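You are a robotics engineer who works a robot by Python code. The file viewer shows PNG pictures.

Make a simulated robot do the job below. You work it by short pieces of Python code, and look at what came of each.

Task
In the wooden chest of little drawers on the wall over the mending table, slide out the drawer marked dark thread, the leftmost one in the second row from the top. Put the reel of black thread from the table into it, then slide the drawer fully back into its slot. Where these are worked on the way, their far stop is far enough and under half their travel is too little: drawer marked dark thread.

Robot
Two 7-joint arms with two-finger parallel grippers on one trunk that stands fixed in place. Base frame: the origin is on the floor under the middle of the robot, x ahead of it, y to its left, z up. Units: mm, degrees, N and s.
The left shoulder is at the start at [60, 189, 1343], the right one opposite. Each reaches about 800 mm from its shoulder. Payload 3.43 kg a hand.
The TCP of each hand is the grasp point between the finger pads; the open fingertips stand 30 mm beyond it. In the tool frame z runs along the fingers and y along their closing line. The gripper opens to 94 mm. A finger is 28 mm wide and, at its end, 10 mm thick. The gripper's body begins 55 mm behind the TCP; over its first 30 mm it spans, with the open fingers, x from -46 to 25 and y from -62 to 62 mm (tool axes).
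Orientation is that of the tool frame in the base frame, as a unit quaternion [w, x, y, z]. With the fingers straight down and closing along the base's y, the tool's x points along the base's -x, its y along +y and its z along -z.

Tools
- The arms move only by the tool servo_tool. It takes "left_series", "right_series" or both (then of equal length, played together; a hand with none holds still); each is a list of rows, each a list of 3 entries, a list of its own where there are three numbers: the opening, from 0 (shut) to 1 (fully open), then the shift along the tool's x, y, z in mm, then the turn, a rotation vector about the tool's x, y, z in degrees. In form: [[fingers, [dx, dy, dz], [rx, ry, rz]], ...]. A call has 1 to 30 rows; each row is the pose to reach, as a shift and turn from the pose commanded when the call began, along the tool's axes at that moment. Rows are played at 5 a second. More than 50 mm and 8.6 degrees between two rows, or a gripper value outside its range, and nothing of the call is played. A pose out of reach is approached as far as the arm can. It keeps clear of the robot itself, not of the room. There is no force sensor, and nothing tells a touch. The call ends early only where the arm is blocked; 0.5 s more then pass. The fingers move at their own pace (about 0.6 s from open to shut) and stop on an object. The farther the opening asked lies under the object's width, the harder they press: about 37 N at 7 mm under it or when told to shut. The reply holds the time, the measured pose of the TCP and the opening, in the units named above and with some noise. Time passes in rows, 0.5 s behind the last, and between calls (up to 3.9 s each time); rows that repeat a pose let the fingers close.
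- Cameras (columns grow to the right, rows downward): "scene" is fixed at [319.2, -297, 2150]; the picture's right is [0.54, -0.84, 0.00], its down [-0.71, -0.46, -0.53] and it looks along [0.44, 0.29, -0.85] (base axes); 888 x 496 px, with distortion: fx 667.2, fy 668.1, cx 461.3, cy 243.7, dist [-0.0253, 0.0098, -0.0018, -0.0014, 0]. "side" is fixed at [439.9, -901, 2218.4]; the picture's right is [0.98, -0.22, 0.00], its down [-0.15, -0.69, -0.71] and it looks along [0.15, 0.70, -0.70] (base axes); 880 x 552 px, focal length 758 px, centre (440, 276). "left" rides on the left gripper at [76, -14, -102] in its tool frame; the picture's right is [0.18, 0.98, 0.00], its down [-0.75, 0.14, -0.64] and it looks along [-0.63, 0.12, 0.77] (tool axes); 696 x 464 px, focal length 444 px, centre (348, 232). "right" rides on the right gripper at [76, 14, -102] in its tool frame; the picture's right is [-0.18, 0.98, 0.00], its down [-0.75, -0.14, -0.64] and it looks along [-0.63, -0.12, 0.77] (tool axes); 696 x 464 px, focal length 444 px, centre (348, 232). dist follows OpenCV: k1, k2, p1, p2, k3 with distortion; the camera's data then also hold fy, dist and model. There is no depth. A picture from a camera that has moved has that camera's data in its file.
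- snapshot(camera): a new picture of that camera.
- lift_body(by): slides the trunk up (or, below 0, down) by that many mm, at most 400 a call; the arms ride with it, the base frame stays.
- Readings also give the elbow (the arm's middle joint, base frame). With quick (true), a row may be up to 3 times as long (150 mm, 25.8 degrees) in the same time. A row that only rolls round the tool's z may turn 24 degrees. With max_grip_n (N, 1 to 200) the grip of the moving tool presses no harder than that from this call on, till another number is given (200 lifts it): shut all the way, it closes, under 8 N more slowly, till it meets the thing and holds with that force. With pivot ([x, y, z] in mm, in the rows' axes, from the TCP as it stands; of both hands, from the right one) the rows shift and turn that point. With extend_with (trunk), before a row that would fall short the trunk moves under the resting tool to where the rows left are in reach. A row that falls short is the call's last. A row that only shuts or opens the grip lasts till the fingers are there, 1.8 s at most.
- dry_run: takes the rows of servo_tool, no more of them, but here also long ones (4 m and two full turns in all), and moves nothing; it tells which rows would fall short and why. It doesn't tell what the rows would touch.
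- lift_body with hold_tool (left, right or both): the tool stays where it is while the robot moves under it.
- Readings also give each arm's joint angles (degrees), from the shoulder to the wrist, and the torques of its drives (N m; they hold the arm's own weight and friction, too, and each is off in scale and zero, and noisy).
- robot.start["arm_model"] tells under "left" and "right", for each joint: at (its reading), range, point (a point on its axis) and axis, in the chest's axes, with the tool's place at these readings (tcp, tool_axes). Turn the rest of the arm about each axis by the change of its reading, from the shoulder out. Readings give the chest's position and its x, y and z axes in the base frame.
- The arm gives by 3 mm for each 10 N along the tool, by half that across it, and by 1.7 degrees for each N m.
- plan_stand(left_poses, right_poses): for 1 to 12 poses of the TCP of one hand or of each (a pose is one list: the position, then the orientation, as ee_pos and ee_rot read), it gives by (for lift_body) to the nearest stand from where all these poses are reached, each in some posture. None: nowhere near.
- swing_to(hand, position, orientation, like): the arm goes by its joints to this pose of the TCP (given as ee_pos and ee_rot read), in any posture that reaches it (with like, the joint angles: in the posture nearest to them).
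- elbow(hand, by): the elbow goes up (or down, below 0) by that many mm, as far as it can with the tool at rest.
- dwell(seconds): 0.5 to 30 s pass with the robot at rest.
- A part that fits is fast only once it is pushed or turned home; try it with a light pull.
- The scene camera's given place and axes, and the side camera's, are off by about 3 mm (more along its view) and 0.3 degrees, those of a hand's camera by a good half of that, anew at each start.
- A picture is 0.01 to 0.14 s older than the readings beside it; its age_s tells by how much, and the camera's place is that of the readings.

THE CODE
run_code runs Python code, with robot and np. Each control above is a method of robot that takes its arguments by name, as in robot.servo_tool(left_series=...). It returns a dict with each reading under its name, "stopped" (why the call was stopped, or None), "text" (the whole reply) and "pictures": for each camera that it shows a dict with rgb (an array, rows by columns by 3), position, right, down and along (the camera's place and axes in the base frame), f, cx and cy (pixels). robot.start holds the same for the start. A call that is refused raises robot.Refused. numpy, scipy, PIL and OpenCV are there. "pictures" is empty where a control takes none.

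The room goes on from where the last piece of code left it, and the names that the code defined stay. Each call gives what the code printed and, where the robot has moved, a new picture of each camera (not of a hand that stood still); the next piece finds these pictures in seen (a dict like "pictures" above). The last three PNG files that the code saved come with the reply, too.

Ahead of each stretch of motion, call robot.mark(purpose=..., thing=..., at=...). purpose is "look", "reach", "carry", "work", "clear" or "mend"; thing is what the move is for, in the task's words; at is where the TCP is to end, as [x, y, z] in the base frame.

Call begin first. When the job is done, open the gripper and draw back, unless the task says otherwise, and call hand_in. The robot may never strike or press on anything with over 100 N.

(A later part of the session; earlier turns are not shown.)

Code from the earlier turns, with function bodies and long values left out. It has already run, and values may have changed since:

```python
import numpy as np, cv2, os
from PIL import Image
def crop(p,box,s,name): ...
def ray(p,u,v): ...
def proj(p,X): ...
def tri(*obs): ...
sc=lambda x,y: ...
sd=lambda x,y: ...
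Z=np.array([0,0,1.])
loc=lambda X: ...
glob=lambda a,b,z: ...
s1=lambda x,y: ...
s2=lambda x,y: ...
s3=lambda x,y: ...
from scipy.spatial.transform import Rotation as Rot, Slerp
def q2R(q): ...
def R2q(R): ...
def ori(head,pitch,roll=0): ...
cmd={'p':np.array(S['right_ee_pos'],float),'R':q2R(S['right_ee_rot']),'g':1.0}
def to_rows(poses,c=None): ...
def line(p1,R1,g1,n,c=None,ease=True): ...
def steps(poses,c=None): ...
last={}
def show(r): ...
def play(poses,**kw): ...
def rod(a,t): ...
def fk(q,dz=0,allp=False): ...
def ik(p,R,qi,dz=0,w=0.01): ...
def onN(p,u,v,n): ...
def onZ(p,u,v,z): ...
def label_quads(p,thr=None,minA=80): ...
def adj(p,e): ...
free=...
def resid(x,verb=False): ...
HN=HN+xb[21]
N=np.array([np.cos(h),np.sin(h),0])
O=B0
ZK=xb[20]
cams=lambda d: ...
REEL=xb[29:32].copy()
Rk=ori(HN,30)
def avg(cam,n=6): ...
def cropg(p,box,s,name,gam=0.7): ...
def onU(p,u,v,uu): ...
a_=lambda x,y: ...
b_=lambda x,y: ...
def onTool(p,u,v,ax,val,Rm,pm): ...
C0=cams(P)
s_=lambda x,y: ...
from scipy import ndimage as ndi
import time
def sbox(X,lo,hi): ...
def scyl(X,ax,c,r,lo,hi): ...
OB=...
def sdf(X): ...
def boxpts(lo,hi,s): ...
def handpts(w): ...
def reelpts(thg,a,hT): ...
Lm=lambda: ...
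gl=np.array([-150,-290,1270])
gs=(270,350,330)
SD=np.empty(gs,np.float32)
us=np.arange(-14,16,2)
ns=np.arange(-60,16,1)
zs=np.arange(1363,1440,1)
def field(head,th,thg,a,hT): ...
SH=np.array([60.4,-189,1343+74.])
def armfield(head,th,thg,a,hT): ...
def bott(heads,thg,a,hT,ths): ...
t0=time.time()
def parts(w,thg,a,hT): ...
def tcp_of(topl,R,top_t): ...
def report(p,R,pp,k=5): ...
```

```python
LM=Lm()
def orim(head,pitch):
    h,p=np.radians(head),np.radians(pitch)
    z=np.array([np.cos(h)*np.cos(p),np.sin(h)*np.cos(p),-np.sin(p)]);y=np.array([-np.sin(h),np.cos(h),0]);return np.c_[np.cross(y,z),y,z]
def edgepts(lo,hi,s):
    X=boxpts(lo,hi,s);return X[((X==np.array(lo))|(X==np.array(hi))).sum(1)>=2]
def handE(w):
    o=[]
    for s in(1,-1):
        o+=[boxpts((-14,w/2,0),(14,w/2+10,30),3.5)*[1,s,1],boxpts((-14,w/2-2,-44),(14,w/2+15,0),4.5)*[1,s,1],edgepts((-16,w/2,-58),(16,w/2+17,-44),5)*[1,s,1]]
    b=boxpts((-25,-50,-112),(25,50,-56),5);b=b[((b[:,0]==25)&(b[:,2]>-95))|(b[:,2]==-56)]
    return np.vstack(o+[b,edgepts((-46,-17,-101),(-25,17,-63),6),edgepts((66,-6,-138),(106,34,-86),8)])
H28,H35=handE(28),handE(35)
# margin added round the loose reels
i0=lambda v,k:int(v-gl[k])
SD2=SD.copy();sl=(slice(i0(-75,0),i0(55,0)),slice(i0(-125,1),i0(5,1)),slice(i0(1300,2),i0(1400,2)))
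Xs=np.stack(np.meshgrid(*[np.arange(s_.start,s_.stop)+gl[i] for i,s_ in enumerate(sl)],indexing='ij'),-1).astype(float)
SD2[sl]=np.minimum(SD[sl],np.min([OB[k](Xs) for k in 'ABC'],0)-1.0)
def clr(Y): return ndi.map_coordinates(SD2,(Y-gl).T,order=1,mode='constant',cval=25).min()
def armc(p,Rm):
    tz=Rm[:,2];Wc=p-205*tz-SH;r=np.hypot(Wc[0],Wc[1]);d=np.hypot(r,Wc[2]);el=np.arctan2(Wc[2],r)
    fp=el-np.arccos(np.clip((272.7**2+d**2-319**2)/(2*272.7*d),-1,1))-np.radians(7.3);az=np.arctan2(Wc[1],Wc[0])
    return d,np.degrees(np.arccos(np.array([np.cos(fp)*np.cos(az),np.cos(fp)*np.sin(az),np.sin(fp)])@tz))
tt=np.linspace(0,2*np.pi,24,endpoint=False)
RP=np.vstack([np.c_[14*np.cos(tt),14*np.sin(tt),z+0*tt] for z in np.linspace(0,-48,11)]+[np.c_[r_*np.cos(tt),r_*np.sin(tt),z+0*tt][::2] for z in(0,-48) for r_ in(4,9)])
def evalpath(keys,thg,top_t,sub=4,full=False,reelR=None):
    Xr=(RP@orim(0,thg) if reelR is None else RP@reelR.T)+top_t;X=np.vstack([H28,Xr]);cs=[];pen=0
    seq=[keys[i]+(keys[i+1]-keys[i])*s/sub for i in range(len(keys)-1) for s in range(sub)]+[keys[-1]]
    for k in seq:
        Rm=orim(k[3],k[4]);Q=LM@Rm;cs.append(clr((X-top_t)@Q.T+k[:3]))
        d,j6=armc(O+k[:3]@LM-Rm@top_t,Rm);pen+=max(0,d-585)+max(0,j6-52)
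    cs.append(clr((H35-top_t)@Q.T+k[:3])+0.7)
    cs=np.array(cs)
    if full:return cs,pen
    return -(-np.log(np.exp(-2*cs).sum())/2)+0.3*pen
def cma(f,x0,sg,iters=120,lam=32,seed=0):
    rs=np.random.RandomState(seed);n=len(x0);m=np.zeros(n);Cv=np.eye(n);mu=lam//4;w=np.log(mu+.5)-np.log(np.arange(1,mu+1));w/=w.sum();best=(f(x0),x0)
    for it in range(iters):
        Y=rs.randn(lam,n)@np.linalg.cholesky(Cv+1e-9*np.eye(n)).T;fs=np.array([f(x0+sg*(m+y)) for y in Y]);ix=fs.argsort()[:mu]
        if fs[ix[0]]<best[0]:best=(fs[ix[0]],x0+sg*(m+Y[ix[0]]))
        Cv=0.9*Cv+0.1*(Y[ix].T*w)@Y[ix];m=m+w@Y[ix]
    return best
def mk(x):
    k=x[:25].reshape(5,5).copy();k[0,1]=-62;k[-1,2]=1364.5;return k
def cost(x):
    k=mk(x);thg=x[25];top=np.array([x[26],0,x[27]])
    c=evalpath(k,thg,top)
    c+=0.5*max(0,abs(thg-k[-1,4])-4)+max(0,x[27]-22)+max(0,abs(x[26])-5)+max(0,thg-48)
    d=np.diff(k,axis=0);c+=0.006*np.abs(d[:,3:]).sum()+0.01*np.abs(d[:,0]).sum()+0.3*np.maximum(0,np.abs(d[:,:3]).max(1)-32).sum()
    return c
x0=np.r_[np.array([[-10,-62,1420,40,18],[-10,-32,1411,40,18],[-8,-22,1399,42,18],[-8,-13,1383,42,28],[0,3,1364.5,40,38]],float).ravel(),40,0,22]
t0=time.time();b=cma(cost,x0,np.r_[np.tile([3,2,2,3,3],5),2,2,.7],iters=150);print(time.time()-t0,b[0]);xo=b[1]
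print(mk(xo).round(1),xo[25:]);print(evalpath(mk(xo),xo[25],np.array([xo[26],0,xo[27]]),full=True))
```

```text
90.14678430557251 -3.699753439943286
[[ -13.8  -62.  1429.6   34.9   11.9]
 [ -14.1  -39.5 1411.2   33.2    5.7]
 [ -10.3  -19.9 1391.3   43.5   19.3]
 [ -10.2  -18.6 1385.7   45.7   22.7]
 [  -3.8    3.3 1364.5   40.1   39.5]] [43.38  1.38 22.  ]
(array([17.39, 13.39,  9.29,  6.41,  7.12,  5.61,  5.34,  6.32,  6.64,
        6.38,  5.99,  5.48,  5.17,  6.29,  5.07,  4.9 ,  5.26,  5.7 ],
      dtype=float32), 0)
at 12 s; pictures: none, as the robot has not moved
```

```python
print('counter foot',onZ(C0['scene'],92,467,0),onZ(C0['side'],216,394,0),onZ(C0['side'],243,371,0),onZ(C0['side'],288,280,0))
print('counter top',[onZ(C0['side'],270,88,z) for z in (850,900,1000)],[onZ(C0['side'],186,148,z) for z in (850,900,1000)])
print('table front-left',loc(onZ(C0['right'],228,0,805)),loc(onZ(C0['right'],140,190,805)),onZ(C0['right'],228,0,805))
THG=43;Rg=ori(8,THG);TOP_T=np.array([1,0,21.])
gpr=REEL-Rg.apply(TOP_T);print(gpr)
def spline(keys,n,c=None):
    # keys: (pos,head,pitch,g) from the present pose on; smooth interpolation
    from scipy.interpolate import PchipInterpolator
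    A_=np.array([np.r_[k[0],k[1:4]] for k in keys],float);t=np.array([k[4] for k in keys],float)
    f=PchipInterpolator(t,A_);return [(v[:3],ori(v[3],v[4]),float(v[5])) for v in f(np.arange(1,n+1))]
zc=ZK+5.5
back=np.array([640,-205,1345.]);print(loc(back))
rel=[(glob(1.5,-143,zc),Rk,0.0),(glob(1.5,-143,zc),Rk,0.45)]
c2={'p':rel[-1][0],'R':Rk,'g':.45}
ps=rel+spline([(c2['p'],HN,30,.45,0),(glob(1,-160,zc),41,32,.55,2),(glob(-6,-180,zc),28,37,.62,4),(glob(-22,-188,zc),10,43,.65,7)],7)
print(steps(ps),ps[-1][0])
print(robot.dry_run(right_series=to_rows(ps))['text'])
q=np.array(last['right_joint angles'])
for p,R,g in ps[1:]:
    q,e,er=ik(p,R,q);print(q.round(0),round(e,1),report(p,R,parts(max(17,g*94),None,0,0),3))
pp=parts(61,None,0,0)
print([report(ps[-1][0]-[0,0,d],ps[-1][1],pp,2) for d in range(0,330,30)], min((( ps[-1][0]+ps[-1][1].apply(X)-O)@N).max() for X in pp.values()),max((( ps[-1][0]+ps[-1][1].apply(X)-O)@N).max() for X in pp.values()))
```

```text
counter foot [107.36 953.26   0.  ] [  8.33 870.26   0.  ] [106.78 955.07   0.  ] [ 305.7  1396.79    0.  ]
counter top [array([ 369.1 , 1462.65,  850.  ]), array([ 371.67, 1376.14,  900.  ]), array([ 376.81, 1203.12, 1000.  ])] [array([  94.35, 1164.07,  850.  ]), array([ 106.97, 1088.49,  900.  ]), array([ 132.22,  937.32, 1000.  ])]
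table front-left [ -68.  -423.3  805. ] [ 274.7 -423.9  805. ] [ 423.78 -343.34  805.  ]
[763.37 -90.44 868.85]
[ -13.1 -172.5 1345. ]
(9, np.float64(11.3), np.float64(7.8)) [ 622.78 -209.69 1344.21]
every row is in reach
[  15.   44.    2.   73.   72.   52. -104.] 0.0 [(6.0, 'tipL', 'front'), (6.0, 'tipR', 'front'), (10.7, 'tipL', 'myknob')]
[  16.   42.    2.   74.   72.   51. -104.] 0.0 [(12.0, 'tipL', 'myknob'), (13.5, 'tipL', 'front')]
[  16.   40.    3.   78.   72.   48. -104.] 0.0 [(13.6, 'tipL', 'myknob')]
[  15.   35.    4.   83.   73.   42. -101.] 0.0 []
[ 13.  31.   4.  88.  72.  34. -97.] 0.0 []
[ 11.  29.   4.  92.  70.  27. -90.] 0.0 []
[  9.  27.   2.  95.  64.  21. -80.] 0.0 []
[  6.  27.  -1.  98.  52.  15. -63.] 0.0 []
[[], [], [], [], [], [], [], [], [], [], []] -256.96590824822084 -138.98872932160367
at 12 s; pictures: scene, side
```

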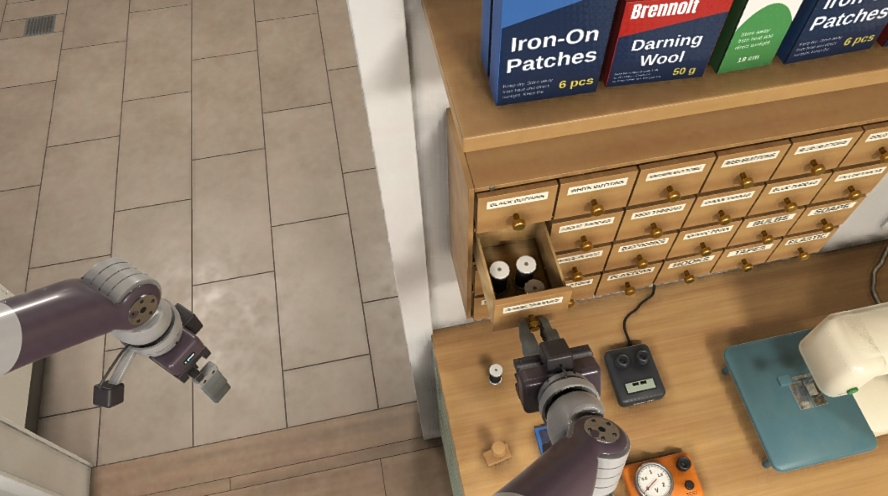

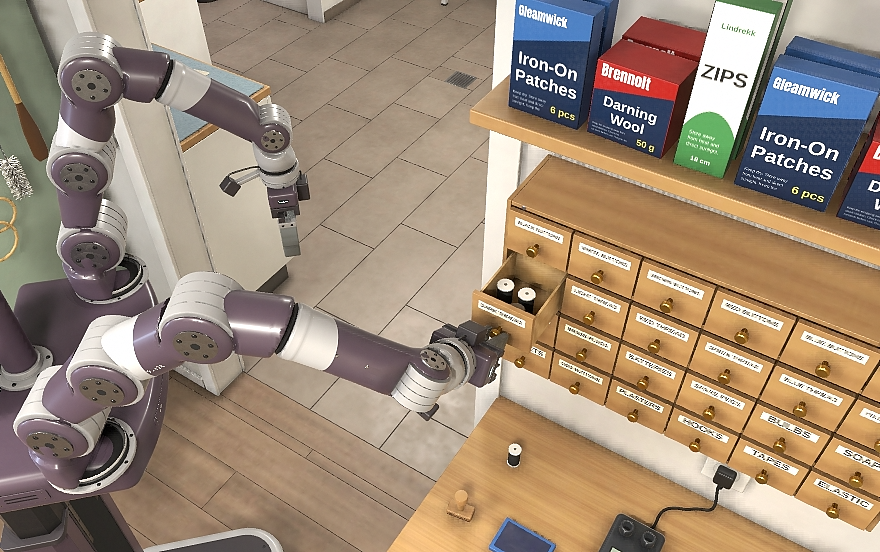

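```python
robot.mark(purpose="clear",thing="knob of the drawer marked dark thread",at=[float(v) for v in ps[-1][0]])
r=play(ps)
if not r['stopped'] and np.linalg.norm(np.array(r['right_ee_pos'])-cmd['p'])<4:
    robot.mark(purpose="reach",thing="reel of black thread",at=[float(v) for v in gpr])
    r=robot.lift_body(by=-326);cmd['p']=cmd['p']+[0,0,-326];show(r);print(r['trunk travel left (down, up)'])
```

```text
stopped None t 15.1 pos [ 620.8 -210.3 1344.3] loc [ -23.  -189.8 1344.3] err [-2.  -0.6  0.1] rot err [ 0.06  0.15 -0.08] w 60.7
 joints [6.5, 26.4, 0.0, 98.3, 52.2, 15.2, -62.5] torq [-0.26, -12.74, -8.32, -4.72, 0.35, -0.34, -0.01] chest [3.2, 0.3, 1341.0] elbow [230.4, -209.3, 1612.3]
stopped None t 19.9 pos [ 620.6 -209.9 1017.3] loc [ -23.4 -189.7 1017.3] err [-2.2 -0.2 -0.9] rot err [ 0.06  0.05 -0.09] w 60.7
 joints [6.5, 27.8, -2.3, 99.9, 54.2, 14.8, -64.5] torq [-0.1, -12.97, -8.24, -4.67, 0.33, -0.33, 0.04] chest [1.3, -0.6, 1019.1] elbow [233.5, -205.5, 1288.7]
[-589.0, 401.0]
at 20 s; pictures: scene, right, left, side
```

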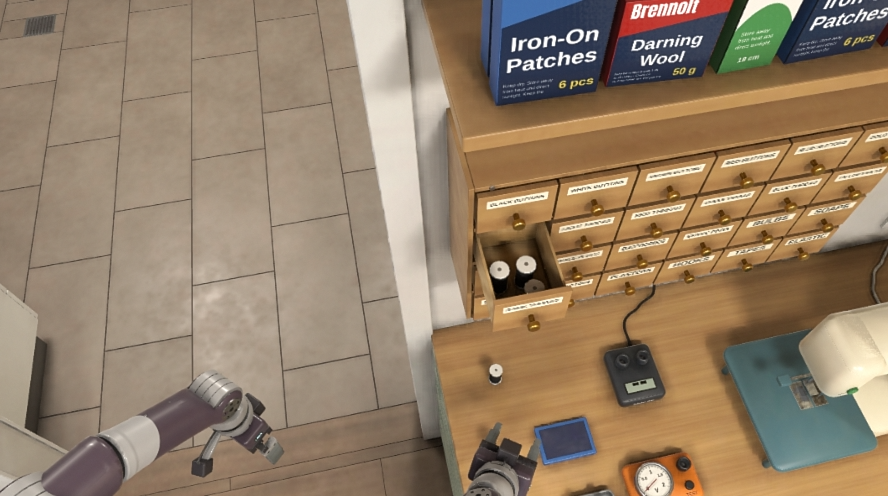

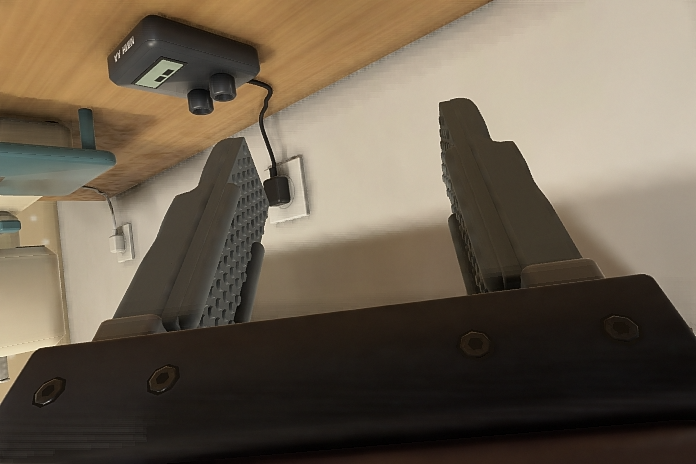

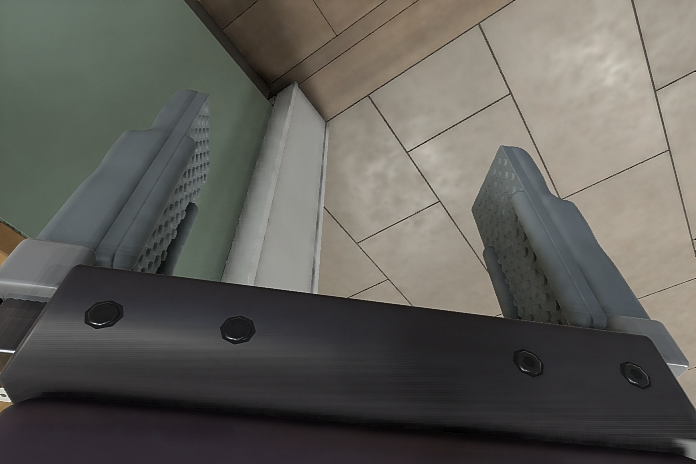

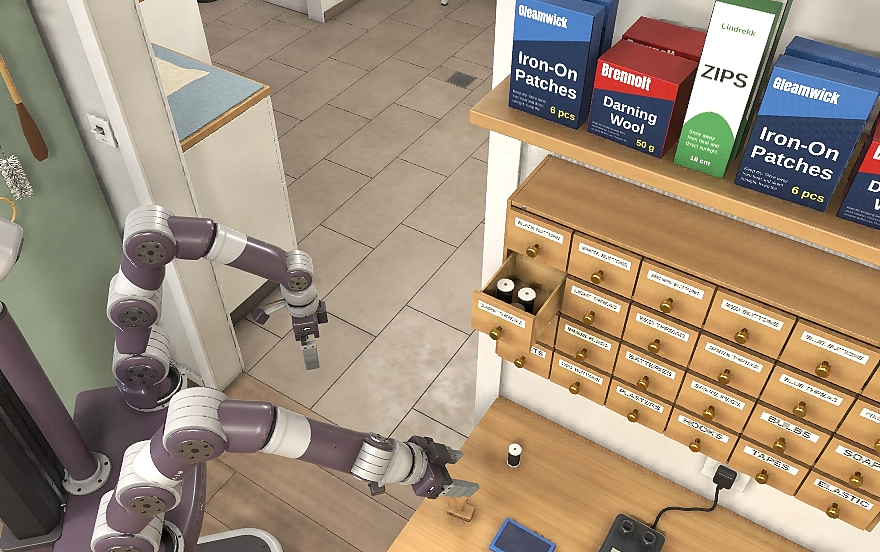

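```python
hd=np.array([np.cos(np.radians(8)),np.sin(np.radians(8)),0])
pre=gpr-52*hd+[0,0,14]
ps=spline([(cmd['p'],10,43,.65,0),(np.array([660,-135,965.]),8.5,43,.62,4.3),(pre,8,43,.6,9)],9)
print(steps(ps))
d=robot.dry_run(right_series=to_rows(ps+[(gpr,Rg,.6)]))['text'];print(d)
if 'every row' in d:
    r=play(ps)
```

```text
(9, np.float64(24.9), np.float64(0.4))
every row is in reach
stopped None t 22.3 pos [711.4 -98.3 883.1] loc [-38.2 -46.6 883.1] err [-0.5 -0.6  0.3] rot err [0.29 0.   0.25] w 56.6
 joints [-7.7, 60.0, -11.5, 83.2, 32.2, 1.3, -32.3] torq [0.01, -17.24, -9.38, -4.78, 0.15, -0.62, 0.01] chest [1.6, -0.3, 1019.1] elbow [337.5, -152.2, 1177.7]
at 22 s; pictures: scene, right, side
```

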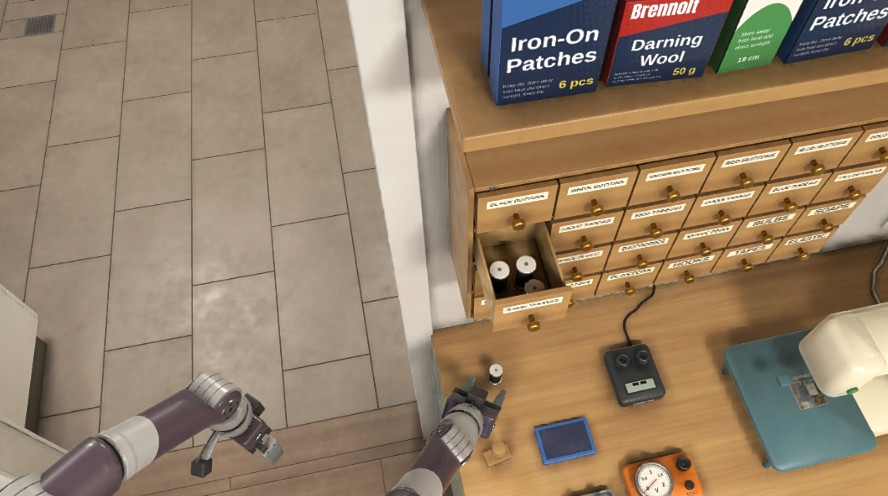

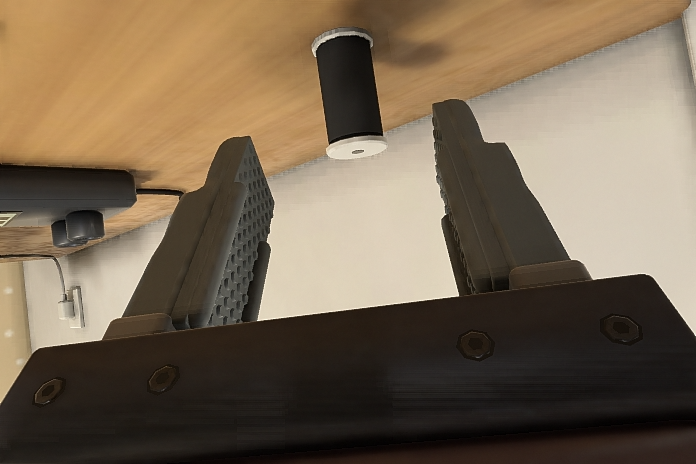

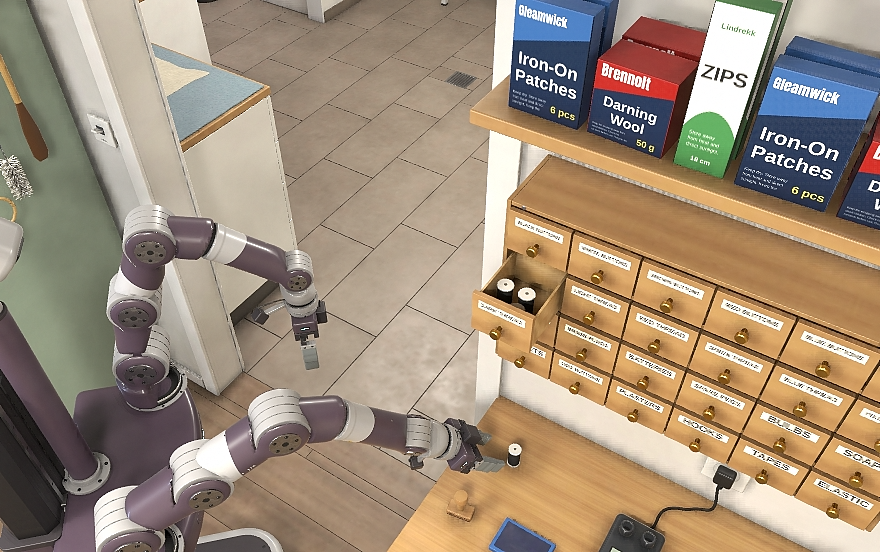

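```python
H1=dict(seen);C1=cams(H1)
crop(H1['right'],(290,15,410,175),7,'a.png')
print(proj(C1['right'],REEL),proj(C1['right'],REEL-[0,0,48]))
X,r_=tri((C1['scene'],free['reel'][0][1]),(C1['side'],free['reel'][1][1]),(C1['right'],(358,151.5)));print(X,r_)
X,r_=tri((C0['right'],free['reel'][2][1]),(C1['right'],(358,151.5)));print(X,r_)
```

```text
[356.96 157.39] [341.4  52.3]
[778.33 -87.62 851.15] [0.2, 0.2, 0.1]
[781.11 -87.5  850.49] [0.2, 0.2]
at 22 s; pictures: a.png
```

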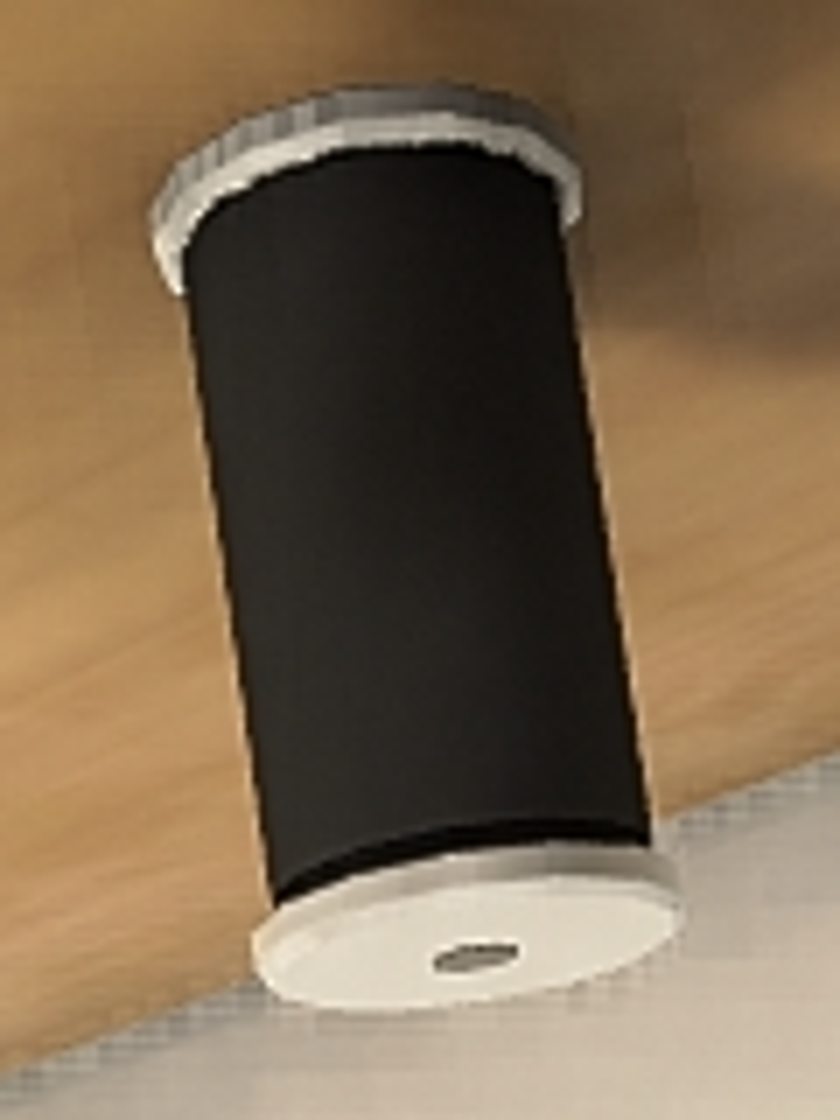

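```python
def draw(p,box,s,curves,name,gam=1):
    im=(255*(p['rgb']/255.)**gam).astype(np.uint8)
    im=np.array(Image.fromarray(im).crop(box).resize((int((box[2]-box[0])*s),int((box[3]-box[1])*s)),Image.BICUBIC))
    for X,col in curves:
        uv=np.array([(proj(p,x)+.5-box[:2])*s for x in X]);cv2.polylines(im,[np.round(uv*16).astype(np.int32)],False,col,1,cv2.LINE_AA,4)
    Image.fromarray(im).save(name)
def circ(c,r,ax=Z):
    ax=np.array(ax,float);a=np.cross(ax,[.3,.9,.1]);a/=np.linalg.norm(a);b=np.cross(ax,a);t=np.linspace(0,2*np.pi,49)
    return c+r*(np.outer(np.cos(t),a)+np.outer(np.sin(t),b))
T=np.array([778.8,-87.6,850.6])
draw(C1['right'],(290,15,410,175),7,[(circ(T,14),(255,0,0)),(circ(T-[0,0,48],14),(0,255,0)),(circ(T-[0,0,46],14),(0,255,255))],'a.png')
```

```text
at 22 s; pictures: a.png
```

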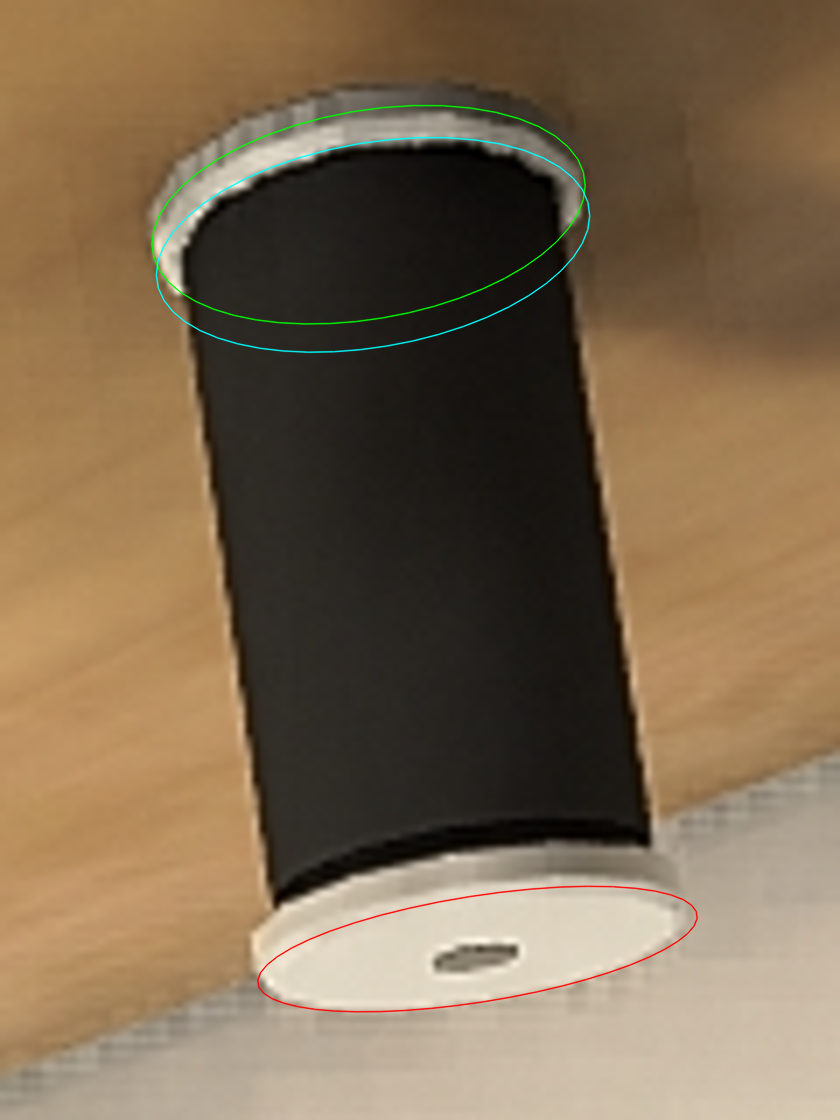

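```python
T=np.array([778.8,-87.8,850.2]);gpr=T-Rg.apply([1,0,21])+[0.5,0.4,-0.3]
robot.mark(purpose="reach",thing="reel of black thread",at=[float(v) for v in gpr])
ps=line(gpr,Rg,.47,5)+[(gpr,Rg,0)];print(steps(ps))
r=play(ps,max_grip_n=22)
```

```text
(6, np.float64(14.0), np.float64(0.0))
stopped None t 25.0 pos [761.9 -90.6 864.8] loc [ -8.   -5.4 864.8] err [-2.9 -1.2 -0.2] rot err [0.23 0.   0.1 ] w 26.5
 joints [-7.9, 73.8, -14.3, 61.2, 1.7, 12.2, -1.6] torq [-0.47, -19.15, -10.0, -4.69, -0.01, -0.72, 0.12] chest [1.7, 0.4, 1018.7] elbow [364.0, -145.7, 1117.8]
at 25 s; pictures: scene, right, side
```

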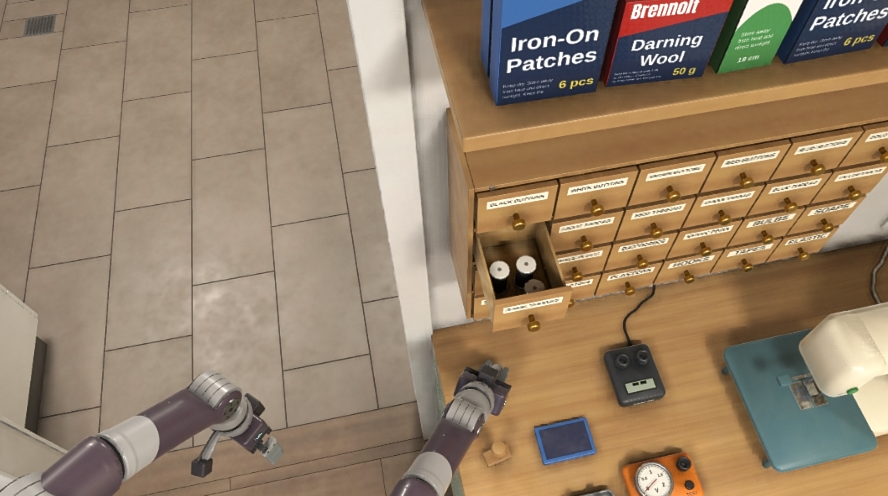

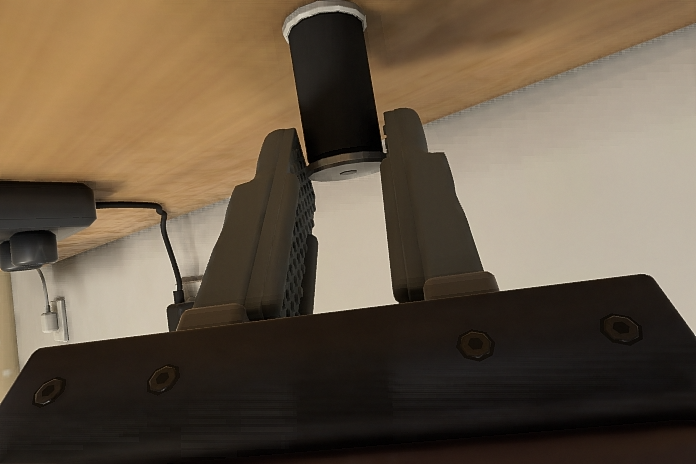

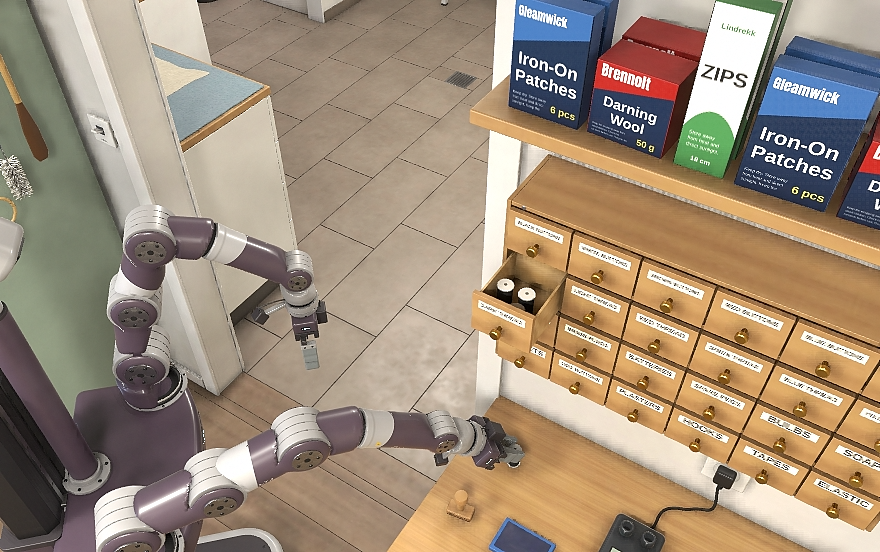

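```python
H2=dict(seen);C2=cams(H2);Rm=q2R(last['right_ee_rot']);pm=np.array(last['right_ee_pos'])
print(Rm.inv().apply(T-pm))
draw(C2['right'],(260,0,430,200),6,[(circ(T,13.75),(255,0,0)),(circ(T-[0,0,48.8],13.75),(0,255,0))],'a.png',.6)
X,r_=tri((C1['right'],(357.6,151.3)),(C2['right'],(348,172.5)));print(X,r_)
print(Rm.inv().apply(C2['right']['position']-pm),Rm.inv().apply(H2['right']['position']-pm))
crop(H2['side'],(470,410,550,490),12,'b.png')
```

```text
[-0.99  0.33 22.48]
[775.77 -87.58 851.89] [0.4, 0.4]
[ 73.37  14.75 -99.53] [  75.74   14.05 -101.62]
at 25 s; pictures: a.png, b.png
```

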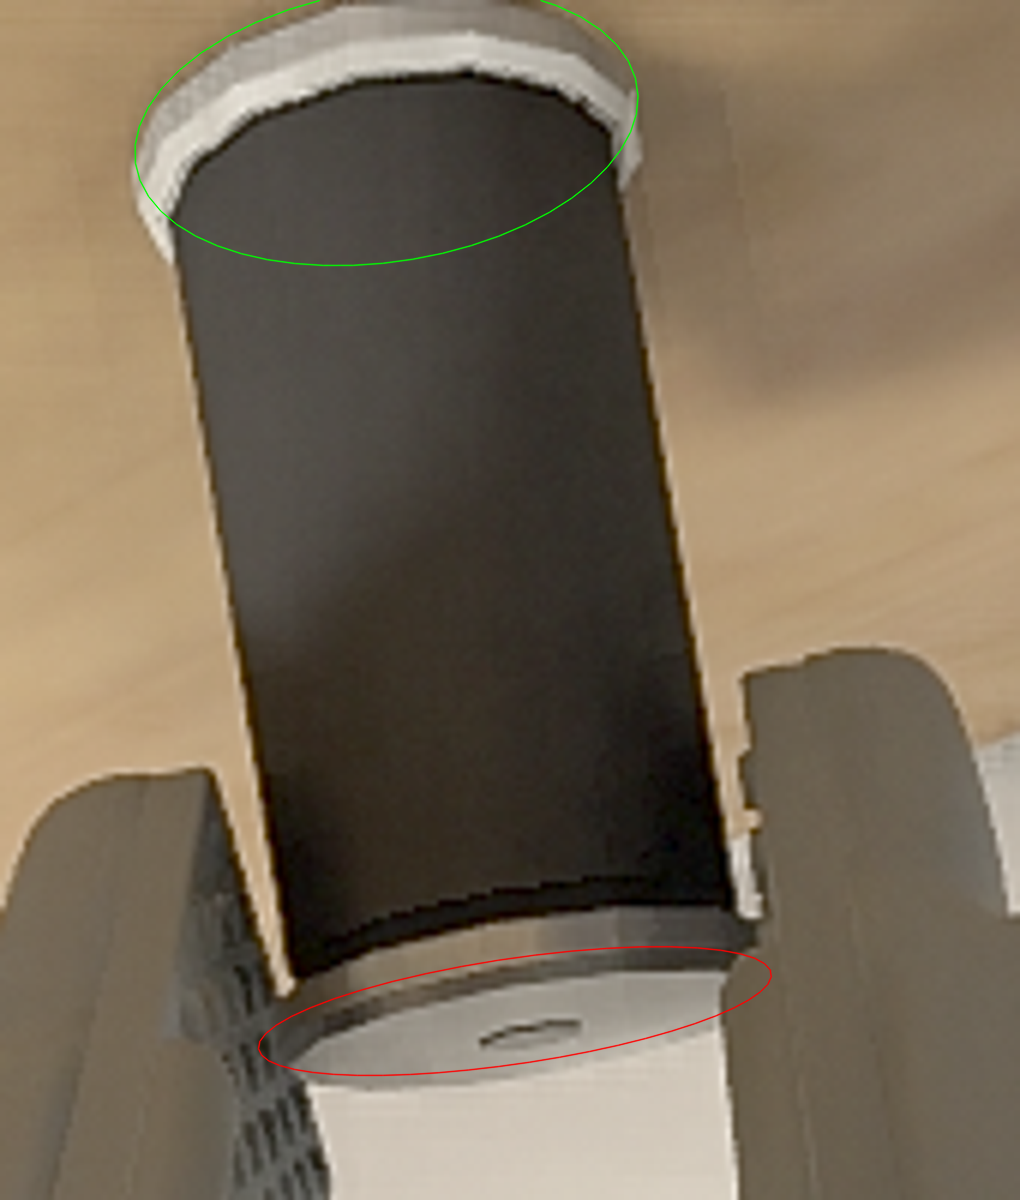

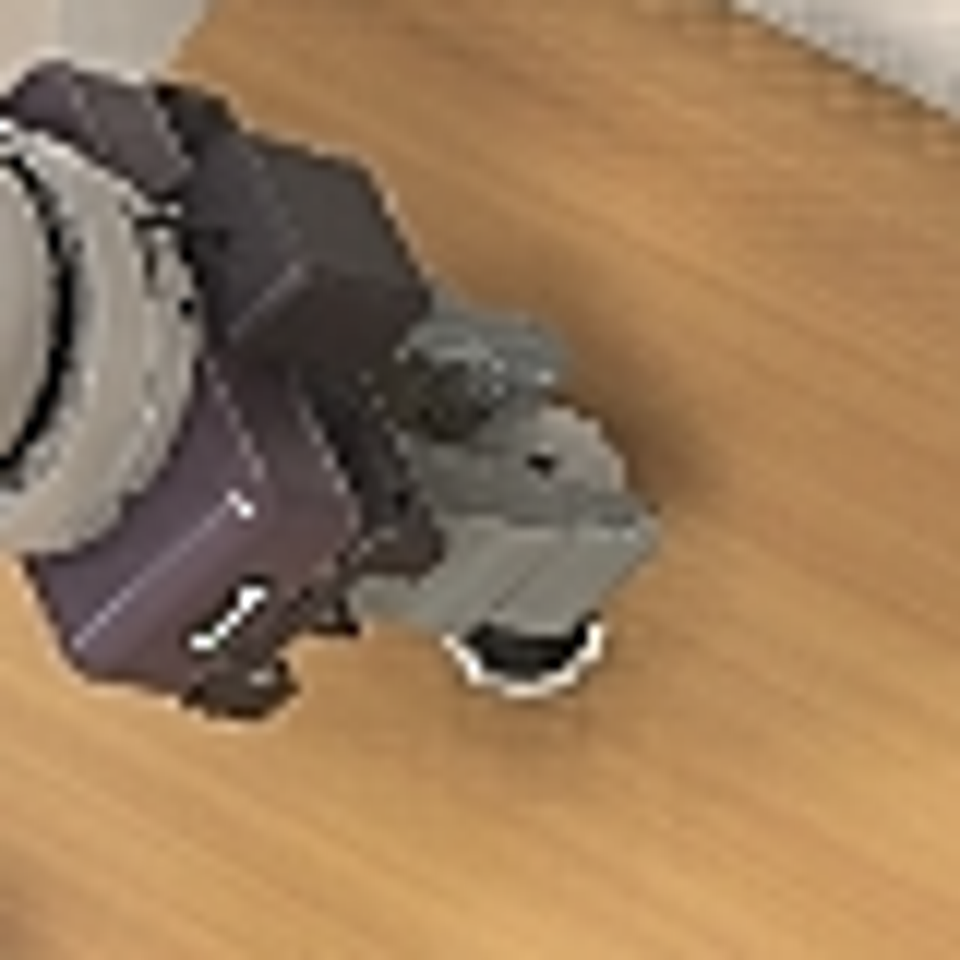

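```python
TOP=np.array([-1.5,0,21.5]);v=ori(0,43).apply(TOP);aa,hh=v[0],-v[2];print(aa,hh)
ppR=parts(27,43,aa,hh)
up=np.array([628,-95,1062.])
ps1=spline([(cmd['p'],8,43,0,0),(cmd['p']+[-3,0,14],8,43,0,1),(np.array([722,-92,945.]),12,41,0,4),(up,22,34,0,9)],9);print(steps(ps1))
print(robot.dry_run(right_series=to_rows(ps1))['text'])
print([report(up+[0,0,d],ps1[-1][1],ppR,2) for d in range(0,401,25)])
def mind(p,R,pp): return min(sdf((p+R.apply(X)-O)@LM.T).min() for X in pp.values())
print([round(float(mind(up+[0,0,d],ps1[-1][1],ppR))) for d in range(0,401,25)])
R0_=ori(35,14);k0=tcp_of((-13,-68,1432),R0_,TOP);print(k0)
c3={'p':up+[0,0,400],'R':ps1[-1][1],'g':0}
ps3=spline([(c3['p'],22,34,0,0),(np.array([665,-135,1458.]),29,24,0,3),(k0,35,14,0,6)],6);print(steps(ps3,c3))
print([round(float(mind(p,R,ppR))) for p,R,g in ps3])
q=np.array(last['right_joint angles'])
for p,R,g in ps1:
    q,e,er=ik(p,R,q,-324);print(q.round(0),round(e,1))
for p,R,g in ps3:
    q,e,er=ik(p,R,q,75);print(q.round(0),round(e,1))
for k in mk(xo):
    R=ori(k[3],k[4]);q,e,er=ik(tcp_of(k[:3],R,TOP),R,q,75);print(q.round(0),round(e,1))
```

```text
16.74710212490591 13.565934188914964
(9, np.float64(32.3), np.float64(2.9))
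every row is in reach
[[], [], [], [], [], [], [], [], [], [], [], [], [], [], [], [], []]
[100, 86, 79, 75, 71, 70, 57, 52, 38, 21, 16, 16, 16, 16, 18, 26, 31]
[ 696.68 -143.45 1435.75]
(6, np.float64(21.9), np.float64(4.1))
[18, 15, 17, 21, 21, 22]
[ -8.  73. -15.  61.  -0.  14.   0.] 0.0
[ -8.  69. -15.  66.   2.  13.  -3.] 0.0
[ -8.  63. -15.  73.  10.  11. -12.] 0.0
[ -7.  58. -15.  80.  23.   9. -26.] 0.0
[ -7.  54. -17.  86.  36.   9. -41.] 0.0
[ -6.  52. -23.  95.  50.   9. -56.] 0.0
[ -6.  48. -25. 100.  63.  10. -70.] 0.0
[ -5.  43. -25. 105.  73.  12. -81.] 0.0
[ -4.  37. -25. 110.  79.  15. -89.] 0.0
[  -0.   40.  -25.  109.   90.   20. -103.] 0.0
[   3.   42.  -25.  107.   97.   26. -112.] 0.0
[   5.   45.  -25.  104.  101.   31. -118.] 0.0
[   6.   48.  -25.  102.  104.   36. -123.] 0.0
[   7.   52.  -25.   99.  107.   41. -127.] 0.0
[   8.   56.  -25.   97.  110.   45. -130.] 0.0
[   8.   57.  -25.   97.  114.   47. -134.] 0.0
[   5.   62.  -24.   95.  127.   51. -145.] 0.0
[   6.   68.  -23.   74.   91.   46. -112.] 0.0
[   6.   70.  -23.   69.   82.   47. -104.] 0.0
[  1.  75. -20.  44.  44.  47. -62.] 0.0
at 25 s; pictures: scene, side
```

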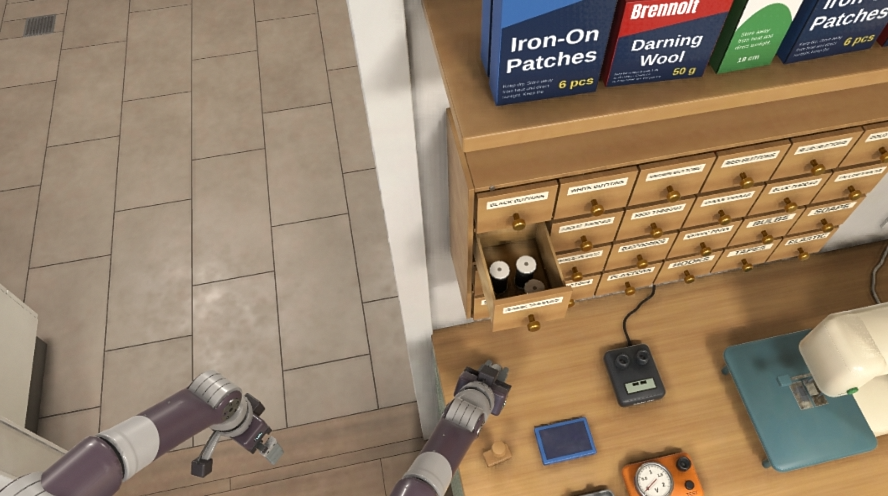

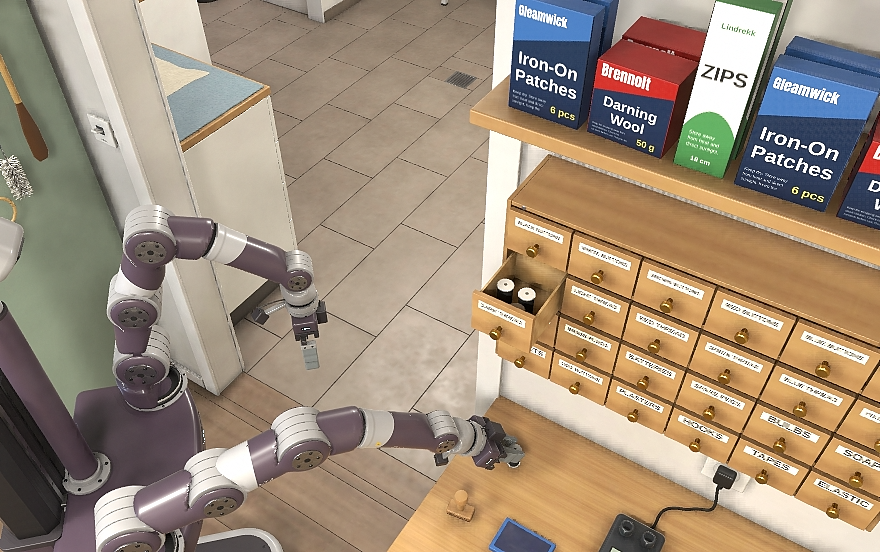

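```python
up=np.array([622,-87,1064.])
ps1=spline([(cmd['p'],8,43,0,0),(cmd['p']+[-3,0,14],8,43,0,1),(np.array([720,-89,945.]),12,41,0,4),(up,22,34,0,9)],9);print(steps(ps1))
print(min(float(mind(up+[0,0,d],ps1[-1][1],ppR)) for d in range(0,401,20)))
fin=tcp_of(mk(xo)[-1][:3],ori(40,40),TOP)
robot.mark(purpose="carry",thing="reel of black thread",at=[float(v) for v in fin])
r=play(ps1)
if not r['stopped'] and r['right_width']>24 and np.linalg.norm(np.array(r['right_ee_pos'])-cmd['p'])<4:
    r=robot.lift_body(by=400);cmd['p']=cmd['p']+[0,0,400];show(r);print(r['trunk travel left (down, up)'])
```

```text
(9, np.float64(33.4), np.float64(2.9))
25.98263891860637
stopped None t 27.4 pos [ 620.1  -91.2 1064.7] loc [-107.7 -106.2 1064.7] err [-1.9 -4.2  0.7] rot err [0.29 0.16 0.24] w 26.5
 joints [-4.7, 31.3, -16.2, 108.1, 82.8, 14.8, -92.3] torq [0.01, -13.41, -8.06, -4.7, 0.4, 0.09, 0.01] chest [1.5, 0.3, 1018.7] elbow [217.4, -177.4, 1299.7]
at 27 s; pictures: scene, right, side
```

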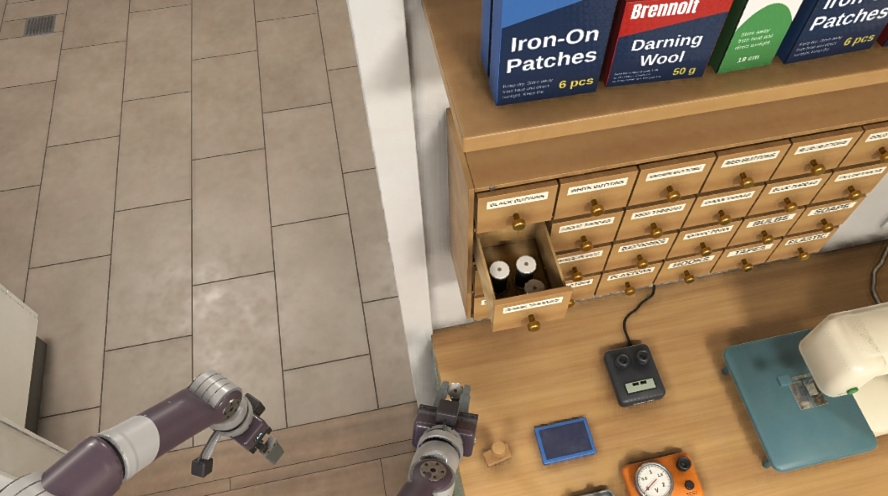

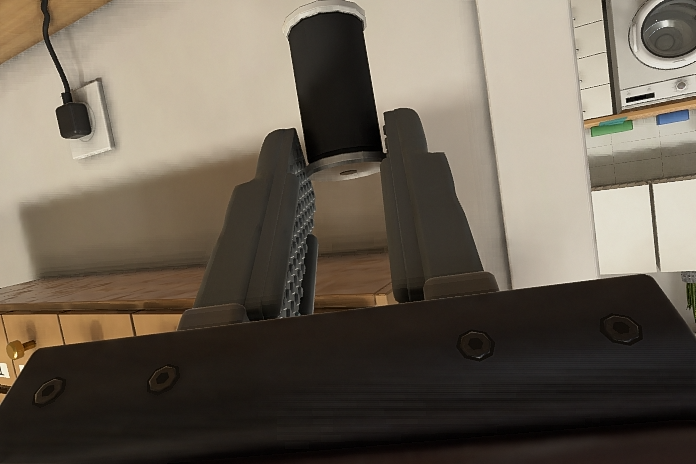

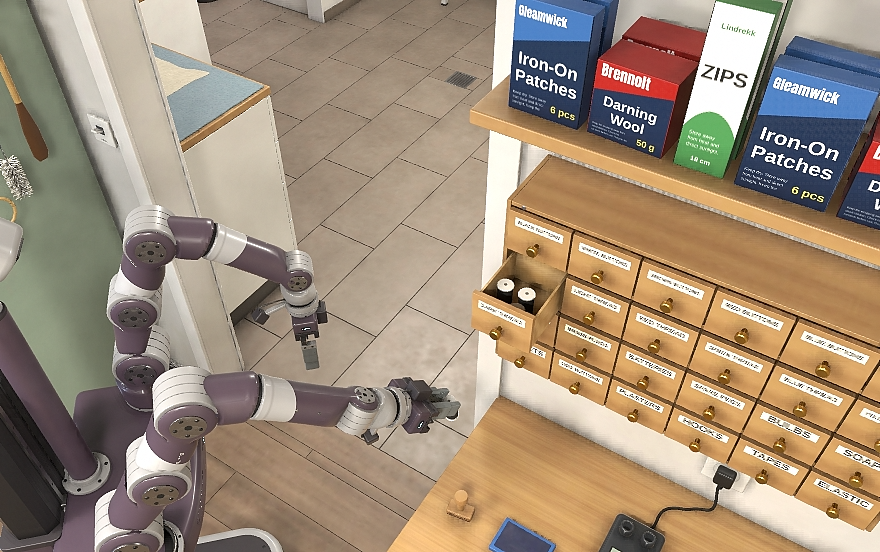

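```python
s_=robot.snapshot(camera='right');print([k for k in s_],s_['text'][:300])
print(min(float(mind(np.array(last['right_ee_pos'])+[0,0,d],ps1[-1][1],ppR)) for d in range(0,401,20)))
r=robot.lift_body(by=400);cmd['p']=cmd['p']+[0,0,400];show(r);print(r['trunk travel left (down, up)'])
```

```text
['stopped', 'text', 'taken', 'pictures'] taken
23.665183614316792
stopped None t 32.9 pos [ 620.1  -89.  1462. ] loc [-109.3 -104.6 1462. ] err [-1.9 -2.  -2. ] rot err [0.32 0.01 0.25] w 26.5
 joints [-4.8, 30.6, -15.1, 107.7, 82.4, 14.8, -91.8] torq [-0.05, -12.98, -7.91, -5.09, 0.26, 0.1, 0.08] chest [1.6, 0.3, 1416.2] elbow [217.5, -174.9, 1699.4]
[-990.0, 0.0]
at 33 s; pictures: scene, right, left, side
```

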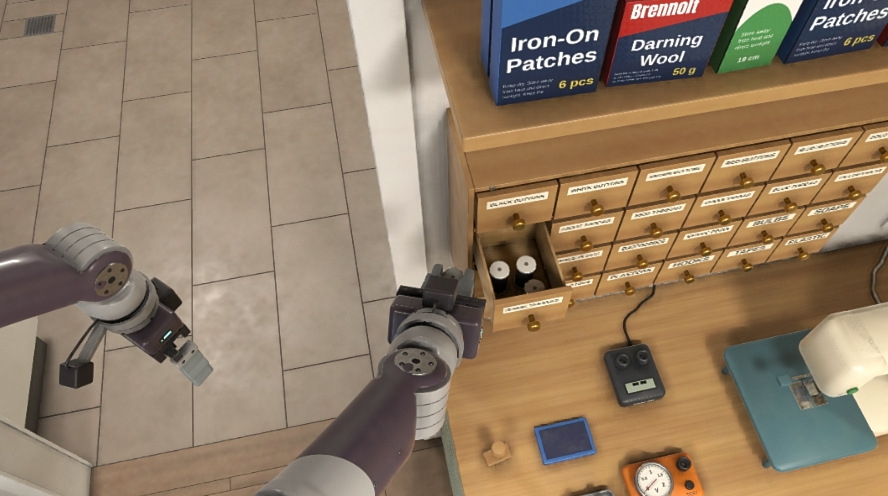

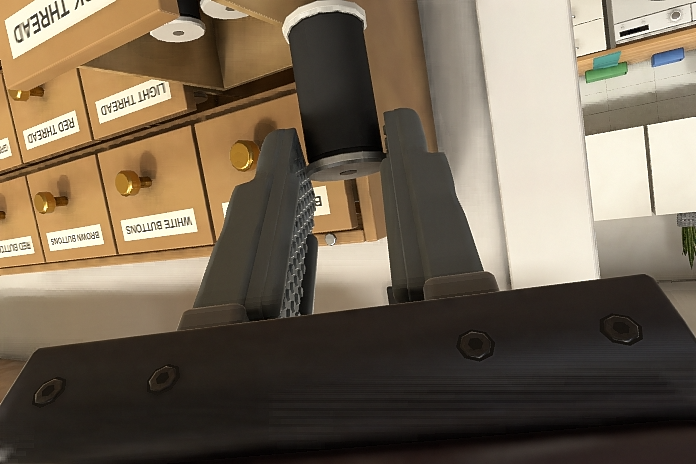

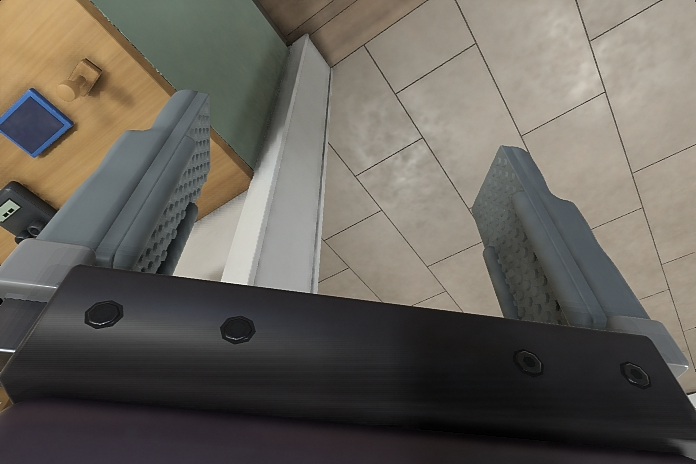

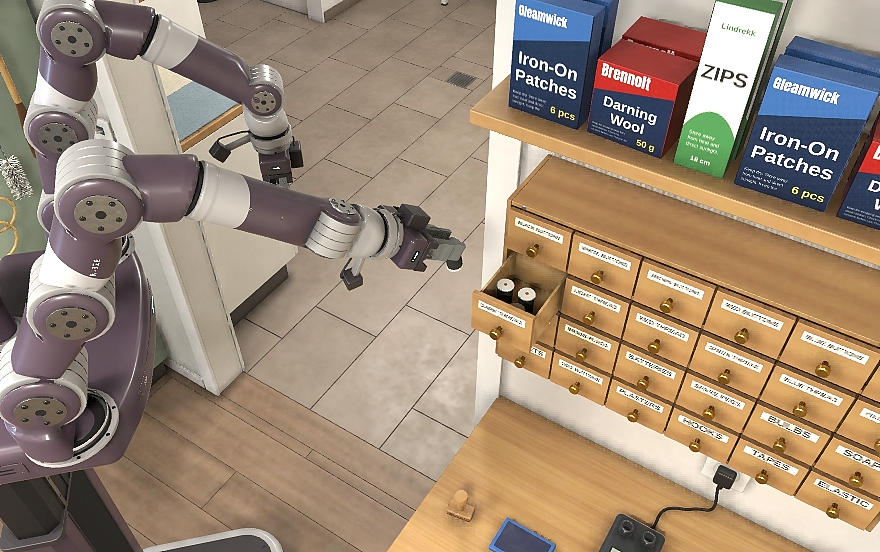

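```python
H3=dict(seen);C3=cams(H3)
cmd['p']=cmd['p']+[-1.9,-2,-1.2];cmd['R']=Rot.from_rotvec(np.radians([.25,.05,.2]))*cmd['R']
G=lambda u,n,z:glob(u,n,z)
def model_curves(L=103.5):
    cv=[(circ(G(u,n,1362.4),13.75),(255,0,0)) for u,n in((-28.6,-39.9),(9,-39.4),(10.9,-77.6))]
    cv+=[(np.array([G(-51.5,-L,1387.5),G(51.5,-L,1387.5),G(51.5,-L,1309),G(-51.5,-L,1309),G(-51.5,-L,1387.5)]),(0,255,0))]
    cv+=[(np.array([G(-44.5,-95.5,1379),G(-44.5,26.5,1379),G(44.5,26.5,1379),G(44.5,-95.5,1379)]),(0,255,255))]
    cv+=[(np.array([G(-51.5,0,1398.5),G(51.5,0,1398.5),G(51.5,0,1477),G(-51.5,0,1477),G(-51.5,0,1398.5)]),(0,255,0))]
    cv+=[(circ(G(uu,n,1428.7),8.8,N),(0,0,255)) for n in(-19.5,-10) for uu in(0,107)]
    return cv
draw(C3['right'],(0,0,400,260),3,model_curves(),'a.png',.8)
RP=np.vstack([np.c_[13.8*np.cos(tt),13.8*np.sin(tt),z+0*tt] for z in np.linspace(0,-49,11)]+[np.c_[r_*np.cos(tt),r_*np.sin(tt),z+0*tt][::2] for z in(0,-49) for r_ in(4,9)])
H28,H35=handE(27),handE(34)
def mk(x):
    k=x[:25].reshape(5,5).copy();k[0,1]=-66;k[-1,2]=1364.5;return k
def cost(x):
    k=mk(x);c=evalpath(k,43,TOP,sub=5)
    c+=0.5*max(0,abs(43-k[-1,4])-4)
    d=np.diff(k,axis=0);c+=0.008*np.abs(d[:,3:]).sum()+0.01*np.abs(d[:,0]).sum()+0.3*np.maximum(0,np.abs(d[:,:3]).max(1)-32).sum()
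    return c
x0=np.array([[-14,-66,1432,34,10],[-14,-39.5,1412,34,7],[-11,-26,1398,40,14],[-10,-15,1382,44,25],[-3.8,3.3,1364.5,40,39.5]]).ravel()
b=cma(cost,x0,np.tile([2,1.5,1.5,2,2],5),iters=150);xo2=b[1]
print(b[0]);print(mk(xo2).round(1));print(evalpath(mk(xo2),43,TOP,sub=5,full=True))
```

```text
-3.1447933996669564
[[ -12.4  -66.  1435.    37.1    8.2]
 [ -12.   -39.5 1413.5   38.     8.1]
 [ -11.4  -32.3 1403.1   40.4    8.8]
 [  -9.7  -10.3 1381.8   44.3   38.3]
 [  -5.4    6.  1364.5   40.2   39.8]]
(array([15.73, 14.09, 12.2 , 10.45,  7.25,  6.71,  7.04,  6.83,  5.56,
        5.31,  6.04,  5.77,  5.18,  5.01,  5.19,  5.19,  5.78,  5.96,
        5.4 ,  4.57,  4.  ,  4.46], dtype=float32), 0)
at 33 s; pictures: a.png
```

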